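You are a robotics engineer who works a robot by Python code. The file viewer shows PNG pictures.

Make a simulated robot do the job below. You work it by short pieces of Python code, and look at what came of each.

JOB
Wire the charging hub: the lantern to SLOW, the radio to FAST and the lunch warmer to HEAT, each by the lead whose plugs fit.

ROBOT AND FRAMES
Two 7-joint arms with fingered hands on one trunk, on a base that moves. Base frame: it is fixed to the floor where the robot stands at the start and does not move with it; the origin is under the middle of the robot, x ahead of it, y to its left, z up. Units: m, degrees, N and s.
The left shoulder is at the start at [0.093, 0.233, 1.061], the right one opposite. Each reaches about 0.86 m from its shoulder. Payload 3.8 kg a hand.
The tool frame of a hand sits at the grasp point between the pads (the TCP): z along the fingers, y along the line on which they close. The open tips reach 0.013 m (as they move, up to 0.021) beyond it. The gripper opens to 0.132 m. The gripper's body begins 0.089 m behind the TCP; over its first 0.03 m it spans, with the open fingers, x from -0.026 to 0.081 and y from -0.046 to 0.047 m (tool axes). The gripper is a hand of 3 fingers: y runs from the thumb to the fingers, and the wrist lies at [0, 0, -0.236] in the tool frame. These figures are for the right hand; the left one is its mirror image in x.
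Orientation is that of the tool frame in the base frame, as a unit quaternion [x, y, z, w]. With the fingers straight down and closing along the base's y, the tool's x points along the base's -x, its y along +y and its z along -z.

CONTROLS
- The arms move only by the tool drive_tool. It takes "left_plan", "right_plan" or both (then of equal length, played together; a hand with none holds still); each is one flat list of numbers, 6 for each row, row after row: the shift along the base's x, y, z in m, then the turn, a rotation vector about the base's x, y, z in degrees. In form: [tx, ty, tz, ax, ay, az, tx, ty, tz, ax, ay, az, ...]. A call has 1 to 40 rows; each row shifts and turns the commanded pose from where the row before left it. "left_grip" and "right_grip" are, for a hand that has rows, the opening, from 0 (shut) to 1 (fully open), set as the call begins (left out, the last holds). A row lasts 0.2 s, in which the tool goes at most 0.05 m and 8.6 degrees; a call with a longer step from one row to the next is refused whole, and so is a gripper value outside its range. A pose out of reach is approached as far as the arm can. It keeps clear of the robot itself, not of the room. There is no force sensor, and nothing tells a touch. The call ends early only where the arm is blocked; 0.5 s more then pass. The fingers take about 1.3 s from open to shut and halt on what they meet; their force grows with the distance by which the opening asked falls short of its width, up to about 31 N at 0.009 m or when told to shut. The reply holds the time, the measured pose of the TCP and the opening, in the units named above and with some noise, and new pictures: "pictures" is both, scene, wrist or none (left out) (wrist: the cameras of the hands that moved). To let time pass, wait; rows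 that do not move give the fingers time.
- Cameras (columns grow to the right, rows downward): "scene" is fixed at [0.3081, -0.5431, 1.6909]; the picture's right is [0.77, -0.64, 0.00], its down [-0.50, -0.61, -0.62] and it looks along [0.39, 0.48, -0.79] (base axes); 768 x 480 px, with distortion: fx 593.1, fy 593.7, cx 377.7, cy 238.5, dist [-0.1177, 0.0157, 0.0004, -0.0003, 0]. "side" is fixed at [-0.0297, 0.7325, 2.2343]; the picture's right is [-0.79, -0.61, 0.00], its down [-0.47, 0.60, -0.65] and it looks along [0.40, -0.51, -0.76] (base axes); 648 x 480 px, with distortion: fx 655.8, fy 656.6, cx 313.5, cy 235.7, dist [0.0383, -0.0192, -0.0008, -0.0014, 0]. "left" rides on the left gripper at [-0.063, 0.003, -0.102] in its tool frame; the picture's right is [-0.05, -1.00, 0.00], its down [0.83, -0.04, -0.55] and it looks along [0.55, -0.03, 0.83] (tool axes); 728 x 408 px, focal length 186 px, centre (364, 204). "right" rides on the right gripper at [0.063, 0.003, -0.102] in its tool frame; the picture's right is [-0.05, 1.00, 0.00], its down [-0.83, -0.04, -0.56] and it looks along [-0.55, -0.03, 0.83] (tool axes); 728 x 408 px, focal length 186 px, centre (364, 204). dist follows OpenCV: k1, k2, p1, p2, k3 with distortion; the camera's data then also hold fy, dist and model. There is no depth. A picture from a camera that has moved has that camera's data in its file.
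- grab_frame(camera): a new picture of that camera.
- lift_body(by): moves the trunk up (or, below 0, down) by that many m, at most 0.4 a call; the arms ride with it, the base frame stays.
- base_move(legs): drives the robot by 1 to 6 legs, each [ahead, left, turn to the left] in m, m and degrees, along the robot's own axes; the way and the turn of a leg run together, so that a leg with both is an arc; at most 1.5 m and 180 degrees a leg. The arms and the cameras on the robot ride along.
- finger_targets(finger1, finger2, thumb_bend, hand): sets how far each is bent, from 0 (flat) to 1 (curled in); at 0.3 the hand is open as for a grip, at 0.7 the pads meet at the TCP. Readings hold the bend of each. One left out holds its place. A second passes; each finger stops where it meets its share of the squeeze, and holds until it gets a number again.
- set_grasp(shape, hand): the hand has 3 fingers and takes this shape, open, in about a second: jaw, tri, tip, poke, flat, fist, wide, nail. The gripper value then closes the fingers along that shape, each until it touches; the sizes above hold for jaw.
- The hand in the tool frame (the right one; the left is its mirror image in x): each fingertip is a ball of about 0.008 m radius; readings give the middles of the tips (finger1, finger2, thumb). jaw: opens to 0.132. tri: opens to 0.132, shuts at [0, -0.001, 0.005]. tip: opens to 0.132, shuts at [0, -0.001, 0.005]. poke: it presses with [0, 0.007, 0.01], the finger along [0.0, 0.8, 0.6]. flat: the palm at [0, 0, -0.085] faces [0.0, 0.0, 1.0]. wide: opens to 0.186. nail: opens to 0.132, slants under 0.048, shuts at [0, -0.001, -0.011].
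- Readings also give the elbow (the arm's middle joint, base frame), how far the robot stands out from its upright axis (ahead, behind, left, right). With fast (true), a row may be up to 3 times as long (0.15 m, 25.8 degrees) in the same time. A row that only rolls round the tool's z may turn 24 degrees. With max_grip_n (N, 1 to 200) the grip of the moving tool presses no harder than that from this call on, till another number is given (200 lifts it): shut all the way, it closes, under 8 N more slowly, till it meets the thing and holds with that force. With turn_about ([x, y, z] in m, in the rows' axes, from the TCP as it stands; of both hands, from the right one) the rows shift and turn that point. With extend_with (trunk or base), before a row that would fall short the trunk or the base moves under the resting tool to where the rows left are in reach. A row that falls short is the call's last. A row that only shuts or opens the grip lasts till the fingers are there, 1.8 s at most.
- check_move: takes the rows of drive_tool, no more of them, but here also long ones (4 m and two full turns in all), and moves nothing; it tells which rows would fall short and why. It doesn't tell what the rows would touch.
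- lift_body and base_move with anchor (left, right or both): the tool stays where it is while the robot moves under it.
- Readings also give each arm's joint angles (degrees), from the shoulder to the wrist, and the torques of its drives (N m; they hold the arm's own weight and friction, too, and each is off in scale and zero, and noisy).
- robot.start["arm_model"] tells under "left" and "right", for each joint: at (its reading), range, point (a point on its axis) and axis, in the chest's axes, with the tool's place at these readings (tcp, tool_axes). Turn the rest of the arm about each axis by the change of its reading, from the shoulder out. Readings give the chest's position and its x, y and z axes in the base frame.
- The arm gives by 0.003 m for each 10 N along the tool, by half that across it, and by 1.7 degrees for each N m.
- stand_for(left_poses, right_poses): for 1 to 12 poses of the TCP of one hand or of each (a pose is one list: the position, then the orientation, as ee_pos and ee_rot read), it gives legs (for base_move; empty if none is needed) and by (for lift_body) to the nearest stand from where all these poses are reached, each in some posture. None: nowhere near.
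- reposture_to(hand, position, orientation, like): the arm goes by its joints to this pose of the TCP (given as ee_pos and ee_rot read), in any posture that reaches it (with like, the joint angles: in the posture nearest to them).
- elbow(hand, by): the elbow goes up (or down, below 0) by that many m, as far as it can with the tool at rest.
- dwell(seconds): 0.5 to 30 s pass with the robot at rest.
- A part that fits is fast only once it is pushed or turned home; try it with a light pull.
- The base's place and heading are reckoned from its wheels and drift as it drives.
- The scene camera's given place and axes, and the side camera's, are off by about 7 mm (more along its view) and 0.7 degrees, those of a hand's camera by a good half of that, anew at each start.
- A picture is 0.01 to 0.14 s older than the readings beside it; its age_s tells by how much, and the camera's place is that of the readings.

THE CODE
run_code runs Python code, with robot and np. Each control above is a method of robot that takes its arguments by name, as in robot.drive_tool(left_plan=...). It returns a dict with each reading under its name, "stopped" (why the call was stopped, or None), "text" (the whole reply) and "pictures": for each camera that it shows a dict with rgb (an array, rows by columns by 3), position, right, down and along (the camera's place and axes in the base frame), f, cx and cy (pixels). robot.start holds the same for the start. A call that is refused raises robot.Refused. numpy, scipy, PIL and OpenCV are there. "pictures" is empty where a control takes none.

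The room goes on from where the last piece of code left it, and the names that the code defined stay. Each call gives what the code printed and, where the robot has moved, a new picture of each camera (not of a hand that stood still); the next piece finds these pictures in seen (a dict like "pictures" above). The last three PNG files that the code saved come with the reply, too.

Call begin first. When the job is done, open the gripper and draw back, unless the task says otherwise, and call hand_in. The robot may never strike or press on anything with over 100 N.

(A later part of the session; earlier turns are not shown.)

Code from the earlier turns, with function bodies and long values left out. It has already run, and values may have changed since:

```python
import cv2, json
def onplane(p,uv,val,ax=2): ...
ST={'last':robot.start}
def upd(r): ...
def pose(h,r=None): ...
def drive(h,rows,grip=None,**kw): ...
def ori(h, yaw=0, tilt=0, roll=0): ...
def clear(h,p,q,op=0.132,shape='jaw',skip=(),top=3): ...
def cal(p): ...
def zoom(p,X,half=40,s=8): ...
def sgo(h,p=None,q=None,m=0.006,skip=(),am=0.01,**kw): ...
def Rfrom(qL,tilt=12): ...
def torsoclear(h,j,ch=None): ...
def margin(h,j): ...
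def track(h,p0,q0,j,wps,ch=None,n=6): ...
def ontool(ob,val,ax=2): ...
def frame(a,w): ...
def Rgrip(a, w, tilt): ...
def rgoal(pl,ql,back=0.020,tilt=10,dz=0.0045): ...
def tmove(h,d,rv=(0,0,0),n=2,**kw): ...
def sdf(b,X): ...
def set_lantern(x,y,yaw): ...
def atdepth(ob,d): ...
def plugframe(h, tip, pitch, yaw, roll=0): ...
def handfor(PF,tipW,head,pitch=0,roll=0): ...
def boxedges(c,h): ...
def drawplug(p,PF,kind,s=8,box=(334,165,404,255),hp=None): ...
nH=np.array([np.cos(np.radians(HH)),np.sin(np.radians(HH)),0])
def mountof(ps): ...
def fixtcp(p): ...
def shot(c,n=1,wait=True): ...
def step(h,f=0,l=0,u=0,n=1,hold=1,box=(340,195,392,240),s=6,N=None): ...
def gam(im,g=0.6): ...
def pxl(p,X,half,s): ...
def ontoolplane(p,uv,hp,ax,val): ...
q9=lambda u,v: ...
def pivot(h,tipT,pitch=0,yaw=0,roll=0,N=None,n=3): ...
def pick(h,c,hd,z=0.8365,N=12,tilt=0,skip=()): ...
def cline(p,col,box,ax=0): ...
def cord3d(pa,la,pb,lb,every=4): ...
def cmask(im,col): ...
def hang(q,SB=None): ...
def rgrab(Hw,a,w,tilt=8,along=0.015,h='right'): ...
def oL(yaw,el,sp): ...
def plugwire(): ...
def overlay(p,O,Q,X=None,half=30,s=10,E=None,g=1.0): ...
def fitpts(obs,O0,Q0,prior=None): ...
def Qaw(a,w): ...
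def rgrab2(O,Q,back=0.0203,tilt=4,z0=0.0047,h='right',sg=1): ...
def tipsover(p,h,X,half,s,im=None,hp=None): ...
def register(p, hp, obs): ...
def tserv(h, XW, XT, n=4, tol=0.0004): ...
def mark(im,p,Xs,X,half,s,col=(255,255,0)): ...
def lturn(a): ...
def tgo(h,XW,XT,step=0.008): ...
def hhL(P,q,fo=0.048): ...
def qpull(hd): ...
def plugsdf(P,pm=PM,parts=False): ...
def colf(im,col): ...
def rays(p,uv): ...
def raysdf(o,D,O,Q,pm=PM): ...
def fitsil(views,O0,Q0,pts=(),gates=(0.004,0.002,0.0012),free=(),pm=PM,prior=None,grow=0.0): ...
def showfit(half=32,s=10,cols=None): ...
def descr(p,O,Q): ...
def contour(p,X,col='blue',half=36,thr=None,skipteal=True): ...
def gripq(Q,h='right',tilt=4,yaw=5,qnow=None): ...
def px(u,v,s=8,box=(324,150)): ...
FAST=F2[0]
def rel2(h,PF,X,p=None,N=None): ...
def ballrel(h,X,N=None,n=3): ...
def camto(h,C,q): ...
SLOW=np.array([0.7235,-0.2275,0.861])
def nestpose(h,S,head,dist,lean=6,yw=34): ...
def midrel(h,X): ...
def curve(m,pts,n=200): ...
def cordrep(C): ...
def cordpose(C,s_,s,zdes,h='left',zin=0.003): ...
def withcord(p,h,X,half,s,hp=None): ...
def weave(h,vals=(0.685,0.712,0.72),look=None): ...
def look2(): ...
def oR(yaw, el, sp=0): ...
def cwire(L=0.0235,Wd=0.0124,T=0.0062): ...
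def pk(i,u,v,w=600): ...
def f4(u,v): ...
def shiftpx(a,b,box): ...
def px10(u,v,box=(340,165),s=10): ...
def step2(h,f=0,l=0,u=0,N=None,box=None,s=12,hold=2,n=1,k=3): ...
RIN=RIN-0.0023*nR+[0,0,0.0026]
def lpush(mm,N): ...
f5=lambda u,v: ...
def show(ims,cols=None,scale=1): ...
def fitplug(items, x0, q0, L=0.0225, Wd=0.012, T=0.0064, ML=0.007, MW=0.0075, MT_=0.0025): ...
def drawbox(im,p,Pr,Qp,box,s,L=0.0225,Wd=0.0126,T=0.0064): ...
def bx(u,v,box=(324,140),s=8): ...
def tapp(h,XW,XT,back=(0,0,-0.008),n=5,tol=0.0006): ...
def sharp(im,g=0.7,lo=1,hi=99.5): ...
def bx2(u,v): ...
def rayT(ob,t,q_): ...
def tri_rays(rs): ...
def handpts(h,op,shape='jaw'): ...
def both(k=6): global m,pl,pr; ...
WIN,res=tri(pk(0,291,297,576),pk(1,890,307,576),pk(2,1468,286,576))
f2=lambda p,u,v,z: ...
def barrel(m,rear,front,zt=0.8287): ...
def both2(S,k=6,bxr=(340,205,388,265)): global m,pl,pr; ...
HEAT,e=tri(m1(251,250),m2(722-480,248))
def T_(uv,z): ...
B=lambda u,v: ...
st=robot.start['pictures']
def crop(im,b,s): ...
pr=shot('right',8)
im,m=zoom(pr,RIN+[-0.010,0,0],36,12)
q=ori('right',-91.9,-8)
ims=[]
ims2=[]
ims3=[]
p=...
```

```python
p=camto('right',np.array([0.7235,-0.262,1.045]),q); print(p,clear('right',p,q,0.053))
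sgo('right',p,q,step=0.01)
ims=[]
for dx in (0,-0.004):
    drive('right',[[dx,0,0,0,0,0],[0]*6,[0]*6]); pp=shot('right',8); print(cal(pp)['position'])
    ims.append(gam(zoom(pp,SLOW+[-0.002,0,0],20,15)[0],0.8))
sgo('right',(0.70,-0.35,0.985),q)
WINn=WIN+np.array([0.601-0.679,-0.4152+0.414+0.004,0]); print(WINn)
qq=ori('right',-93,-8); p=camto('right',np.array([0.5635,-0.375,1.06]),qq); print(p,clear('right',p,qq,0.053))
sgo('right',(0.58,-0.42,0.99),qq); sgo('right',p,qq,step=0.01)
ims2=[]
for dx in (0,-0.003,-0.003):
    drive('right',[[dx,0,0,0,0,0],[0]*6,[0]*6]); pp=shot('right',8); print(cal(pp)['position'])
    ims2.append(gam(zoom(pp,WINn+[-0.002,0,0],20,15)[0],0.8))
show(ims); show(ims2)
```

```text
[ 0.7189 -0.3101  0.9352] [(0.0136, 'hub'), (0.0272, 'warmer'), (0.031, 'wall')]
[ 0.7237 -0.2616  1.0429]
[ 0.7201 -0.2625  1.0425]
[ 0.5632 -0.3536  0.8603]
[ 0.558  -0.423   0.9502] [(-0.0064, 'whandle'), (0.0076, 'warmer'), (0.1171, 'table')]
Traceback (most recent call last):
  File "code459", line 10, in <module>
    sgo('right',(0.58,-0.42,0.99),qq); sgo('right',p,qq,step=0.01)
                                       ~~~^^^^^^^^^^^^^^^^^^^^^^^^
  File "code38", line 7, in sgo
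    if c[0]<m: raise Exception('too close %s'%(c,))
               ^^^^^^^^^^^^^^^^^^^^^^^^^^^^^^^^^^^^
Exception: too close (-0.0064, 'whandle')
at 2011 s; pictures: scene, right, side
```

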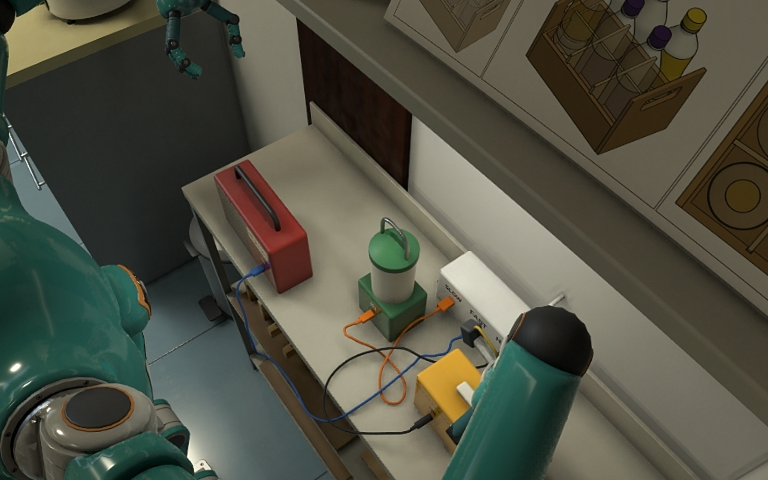

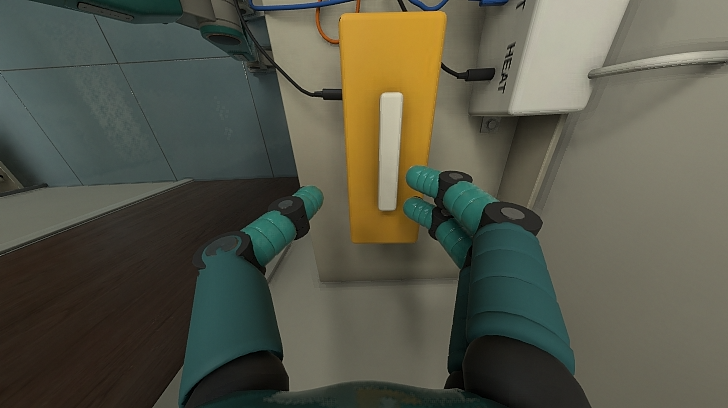

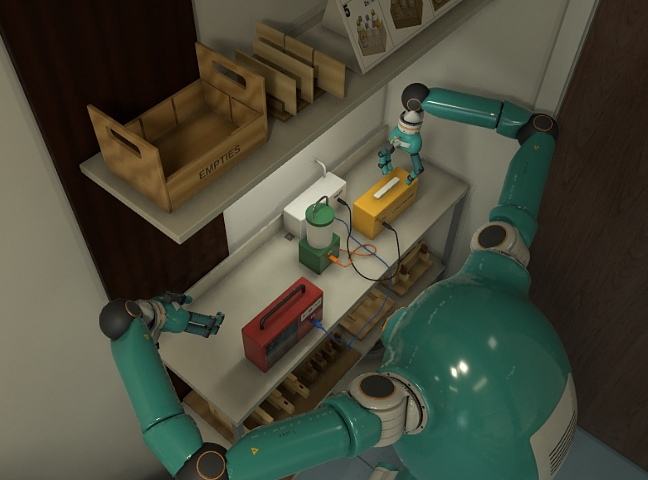

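```python
p=camto('right',np.array([0.5635,-0.375,1.08]),qq); sgo('right',p,qq,step=0.01)
ims2=[]
for dx in (0,-0.003,-0.003):
    drive('right',[[dx,0,0,0,0,0],[0]*6,[0]*6]); pp=shot('right',8); print(cal(pp)['position'])
    ims2.append(gam(zoom(pp,WINn+[-0.002,0,0],20,15)[0],0.8))
show(ims); show(ims2)
```

```text
[ 0.5616 -0.3748  1.0793]
[ 0.5604 -0.3755  1.079 ]
[ 0.5572 -0.3742  1.0791]
at 2016 s; pictures: scene, right, side, v283.png, v284.png
```

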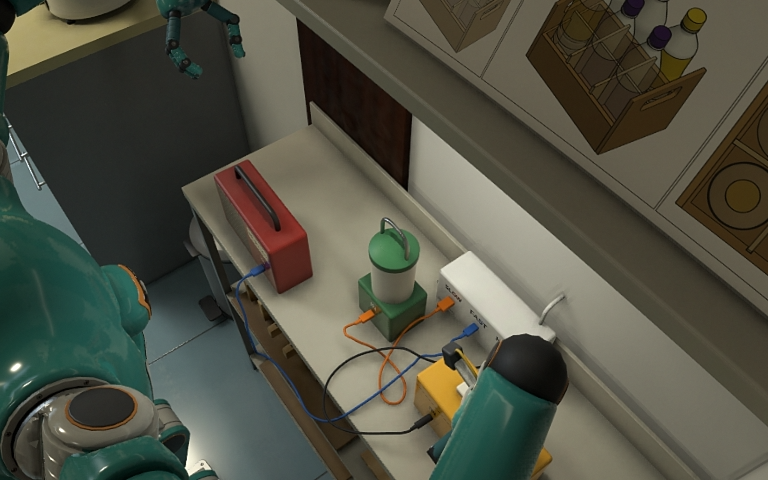

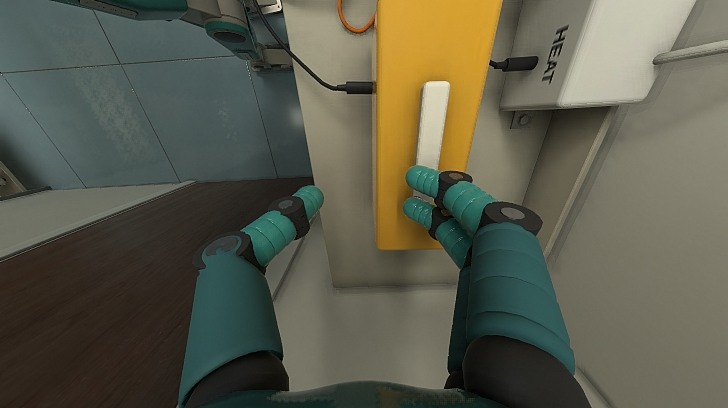

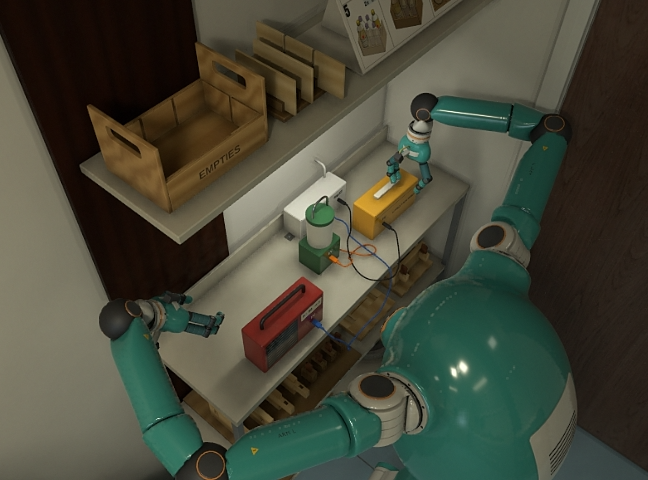

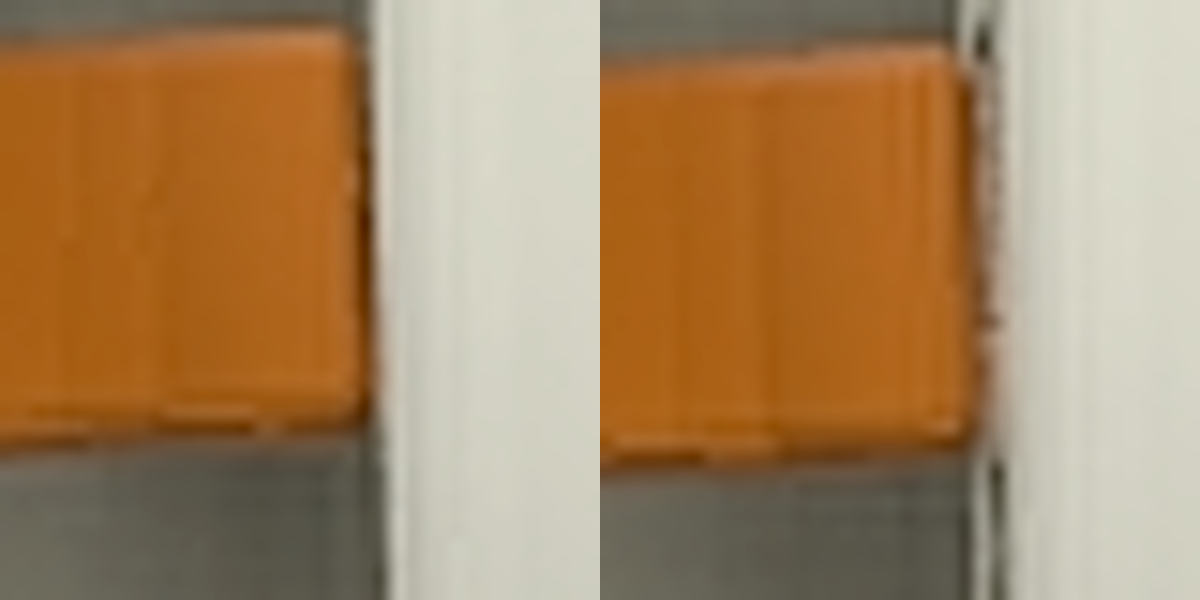

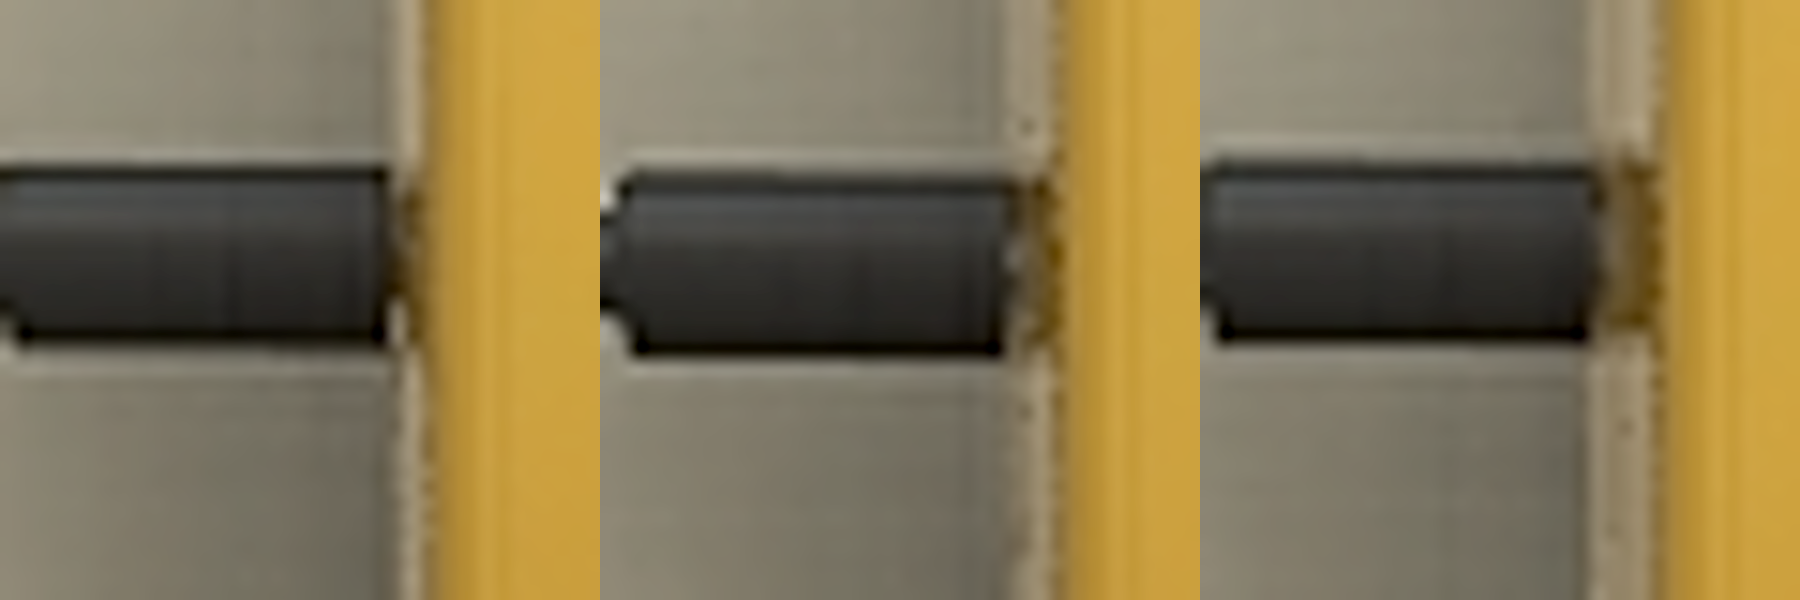

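```python
WINn=np.array([0.5635,-0.3545,0.8632])
qq=ori('right',2.3,0)
T=WINn+np.array([-0.0326,0.0038,0.0268]); print(T,clear('right',T,qq,0.07))
sgo('right',(0.535,-0.40,0.99),ori('right',-50,0),grip=0.55)
sgo('right',(0.525,-0.352,0.96),qq)
sgo('right',T,qq,step=0.01)
pr=shot('right',6); im,m=zoom(pr,WINn-nH*0.012,30,14)
old=cv2.cvtColor(cv2.imread('v227.png'),cv2.COLOR_BGR2RGB)[:840,936:]
show([old,sharp(im)]); print(pose('right')[0])
```

```text
[ 0.5309 -0.3507  0.89  ] [(0.0197, 'warmer'), (0.0461, 'whandle'), (0.0585, 'table')]
goto err right [-0.0027 -0.0002 -0.0013] 0.3287102938713522
[ 0.5303 -0.349   0.8893]
at 2022 s; pictures: scene, right, side, v285.png
```

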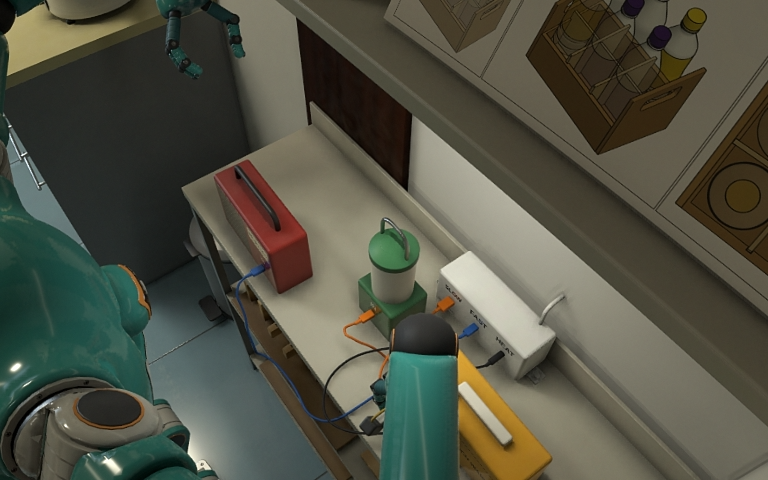

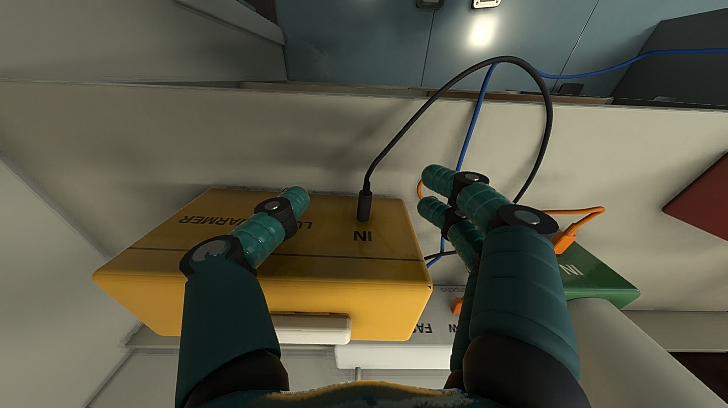

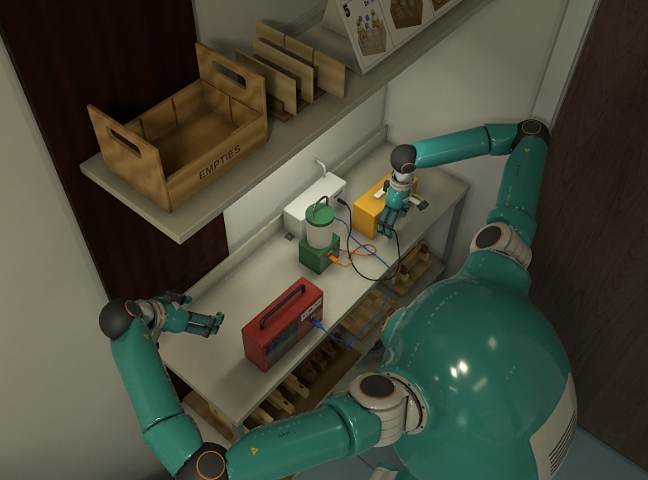

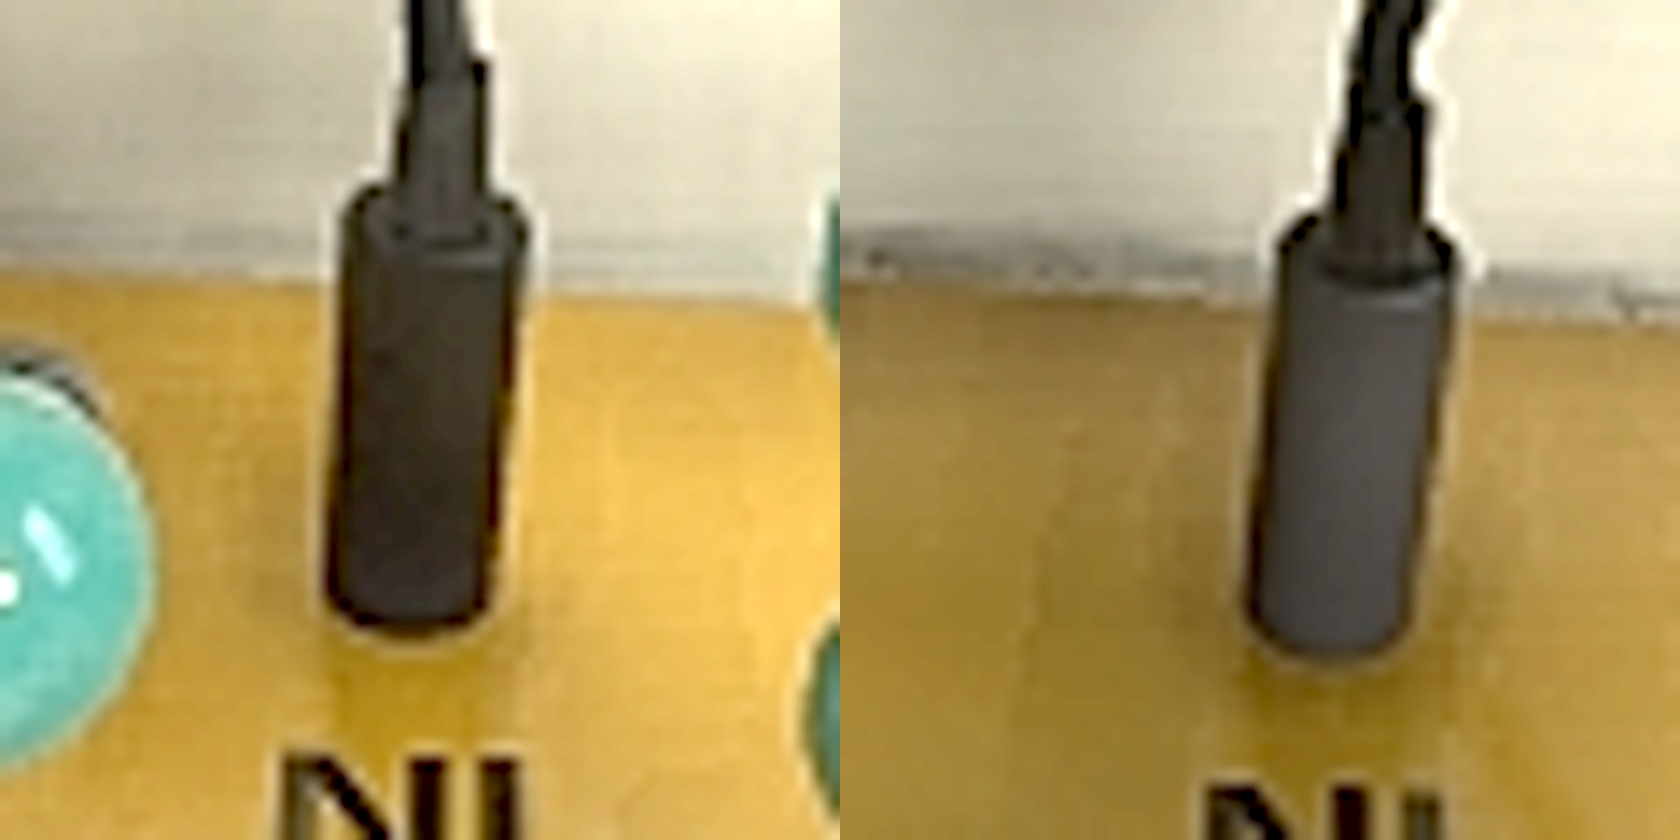

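```python
sgo('right',(0.52,-0.352,0.98),qq,step=0.015)
sgo('right',(0.49,-0.37,1.07),ori('right',-10,0),grip=1.0)
sgo('left',(0.53,0.33,1.10),ori('left',-60,20),grip=1.0)
upd(robot.dwell(seconds=2.0))
print(ST['last']['right_opening'],ST['last']['left_opening'],pose('right')[0],pose('left')[0])
pd=shot('side',3); ps=shot('scene',3); pr=shot('right',3)
bd=(200,140,450,390)
show([crop(st['side']['rgb'],bd,3.9),crop(pd['rgb'],bd,3.9)])
bs=(190,130,590,480)
show([crop(st['scene']['rgb'],bs,2.45),crop(ps['rgb'],bs,2.45)])
show([pr['rgb']],scale=2)
```

```text
goto err right [ 0.0027 -0.0015  0.0001] 0.2875684111532492
goto err left [-0.0007  0.0027  0.0013] 0.18043926184141149
0.1312 0.1303 [ 0.4876 -0.3701  1.0688] [0.5297 0.3326 1.1016]
at 2030 s; pictures: scene, right, left, side, v286.png, v287.png, v288.png
```

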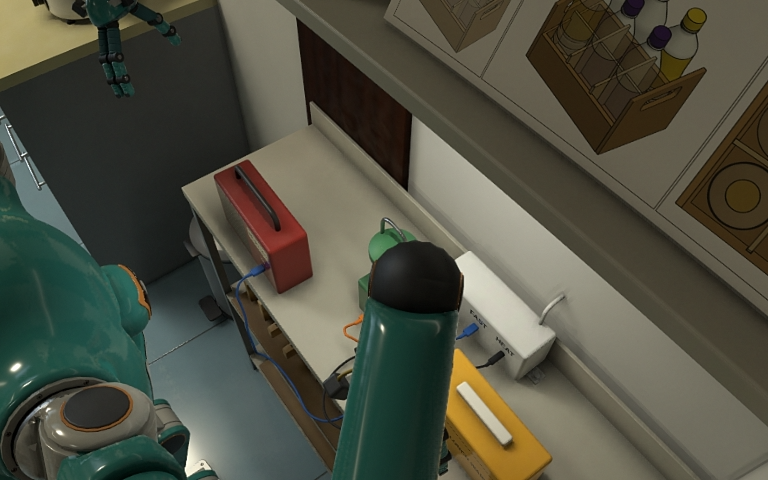

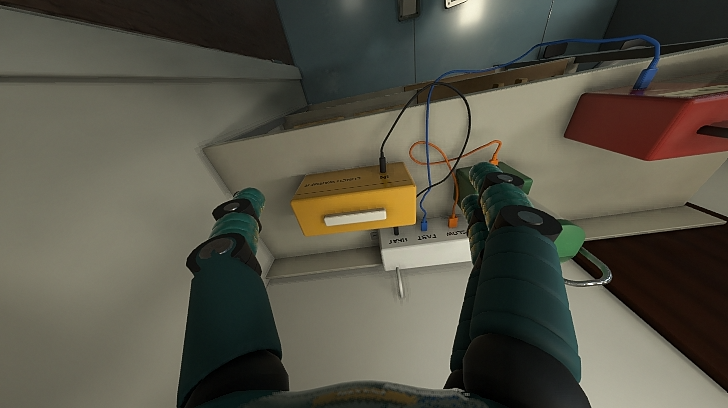

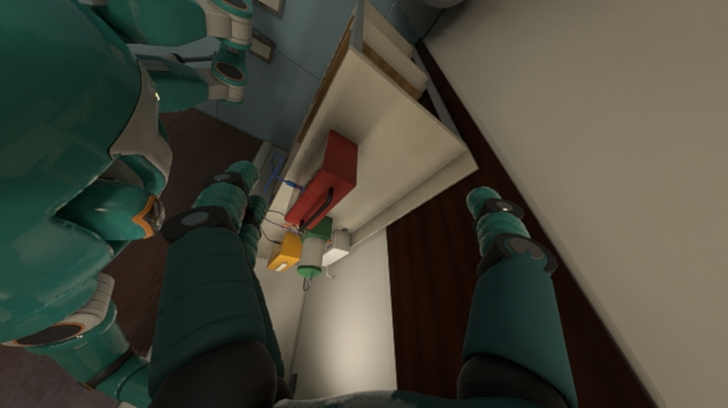

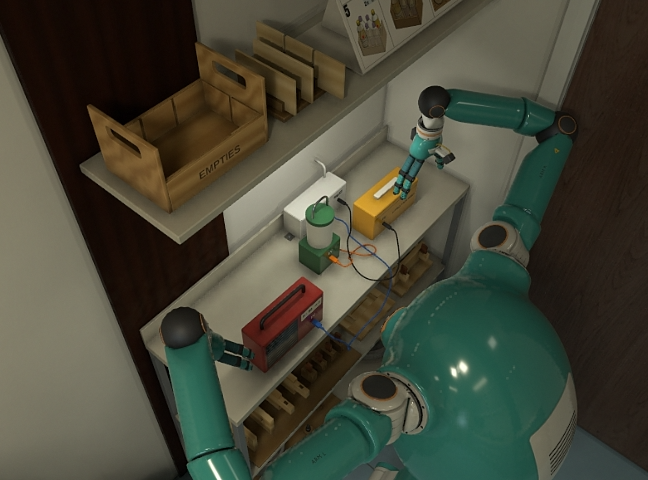

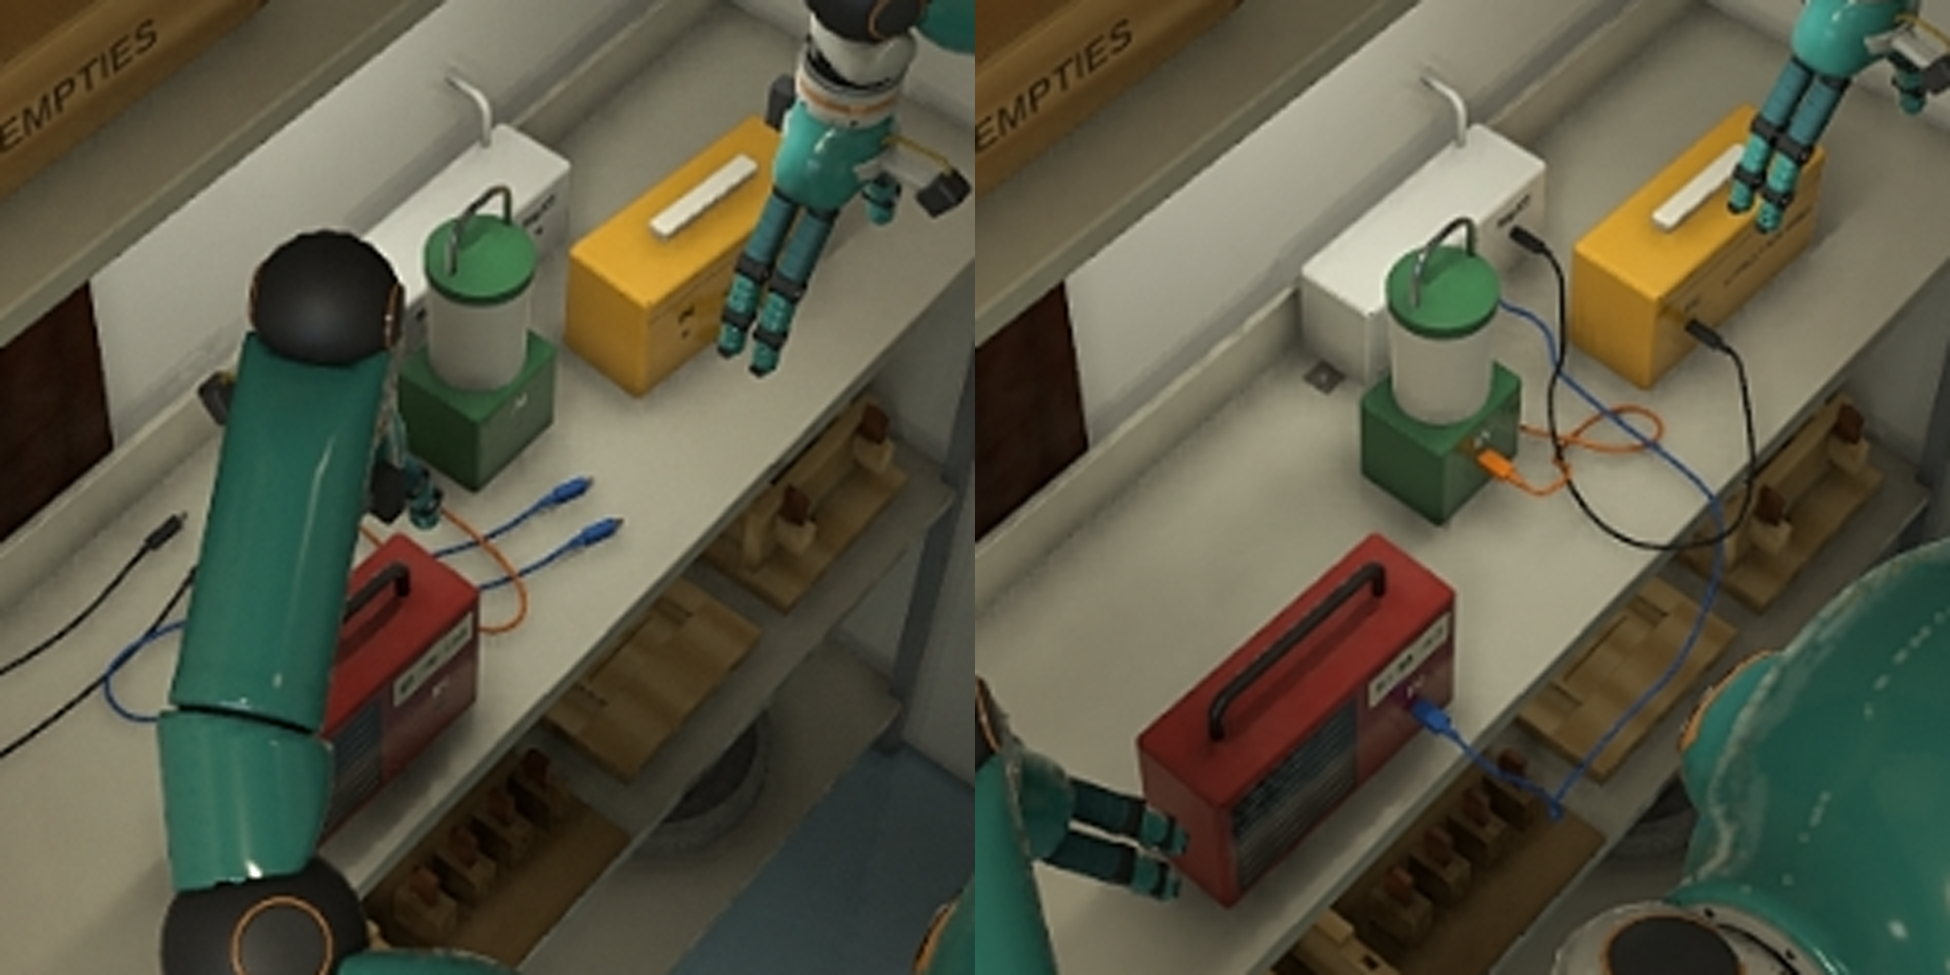

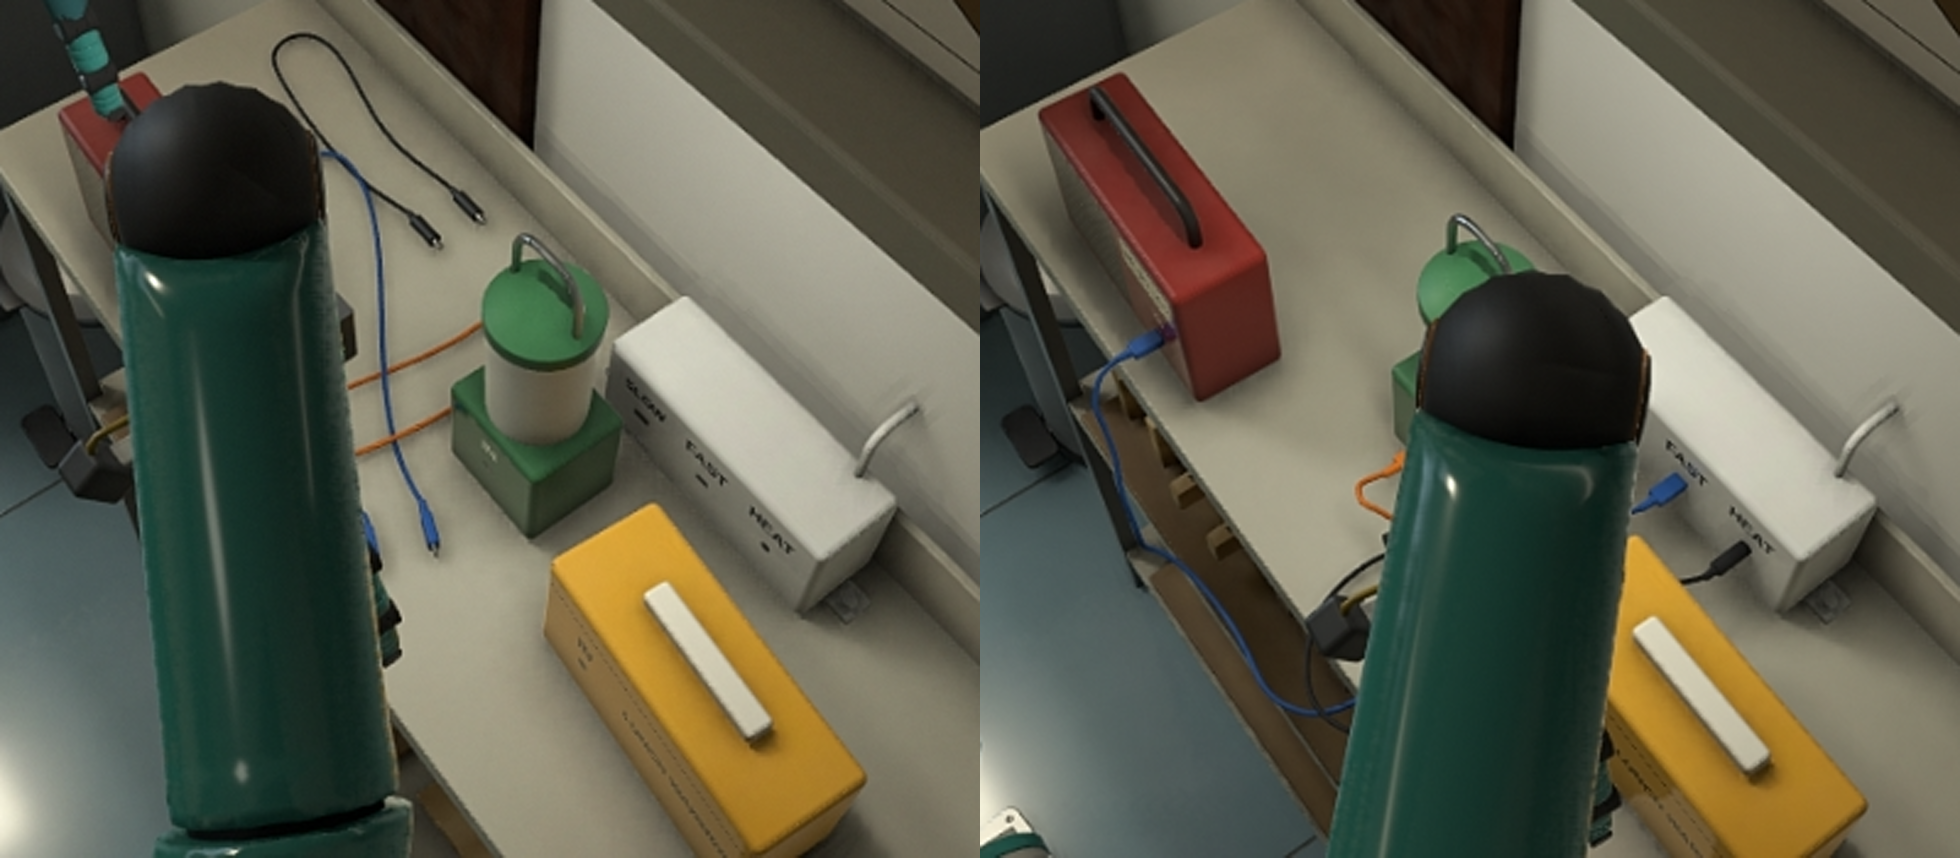

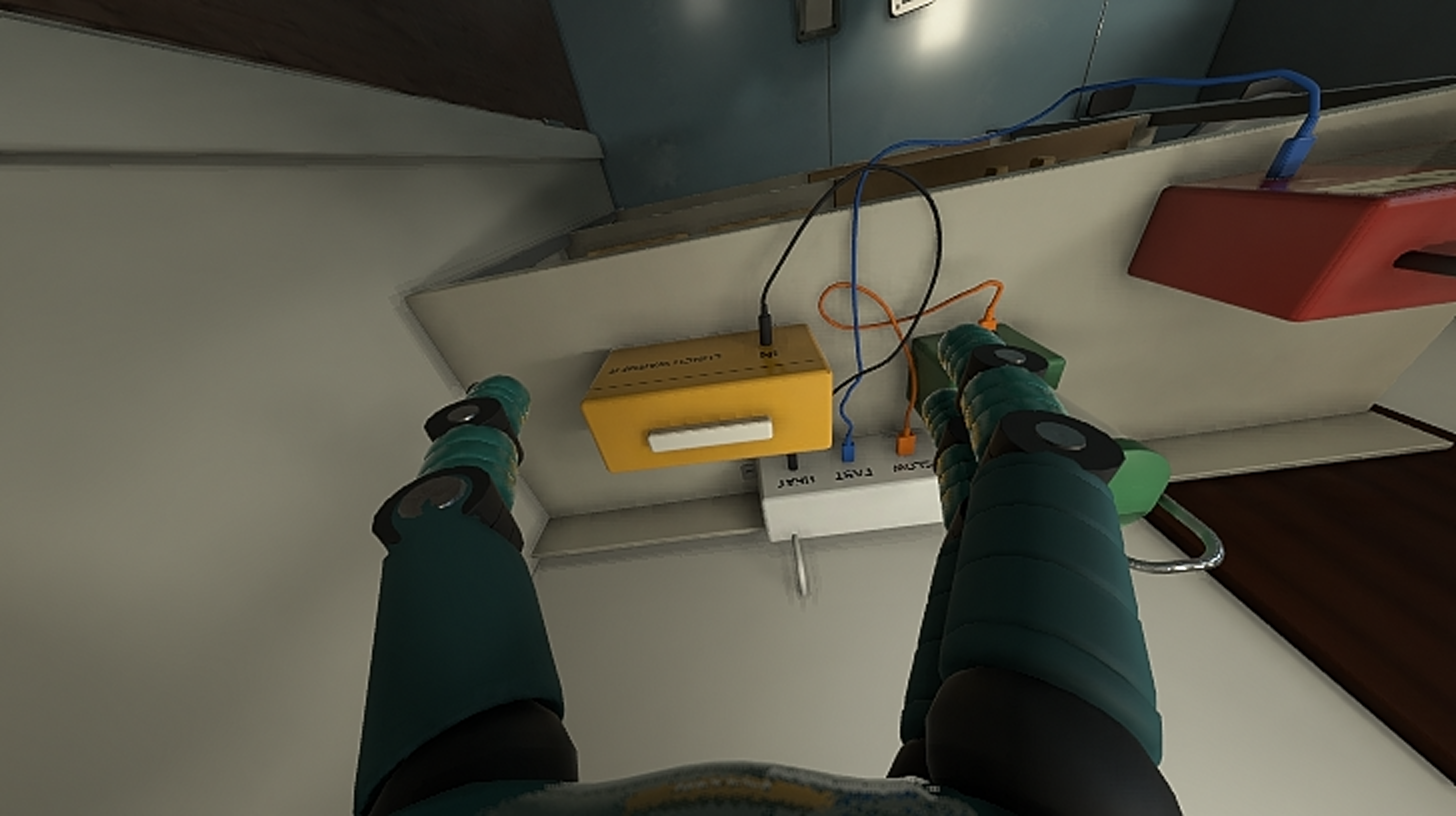

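```python
def sp(u,v,z): return onplane(pd,(200+(u+.5)/3.9-.5,140+(v+.5)/3.9-.5),z)
for nm,a,b,z in [('lantern corner',(475,490),(1441-975,524),0.8185),('lantern lid',(480,252),(1443-975,286),1.01),('warmer corner',(640,396),(1647-975,388),0.8185),('warmer handle',(660,228),(1661-975,220),0.935),('radio',(402,570),(1378-975,570),0.985)]:
    d=sp(*b,z)-sp(*a,z); print(nm,(d*100).round(1),'cm',round(np.linalg.norm(d)*100,1))
```

```text
lantern corner [-1.3  2.8  0. ] cm 3.1
lantern lid [-1.2  2.9  0. ] cm 3.1
warmer corner [-1.4 -2.  -0. ] cm 2.5
warmer handle [-1.  -1.8  0. ] cm 2.0
radio [-0. -0.  0.] cm 0.1
at 2030 s; pictures: none, as the robot has not moved
```

Request:
hand_in()

```text
Handed in.
```

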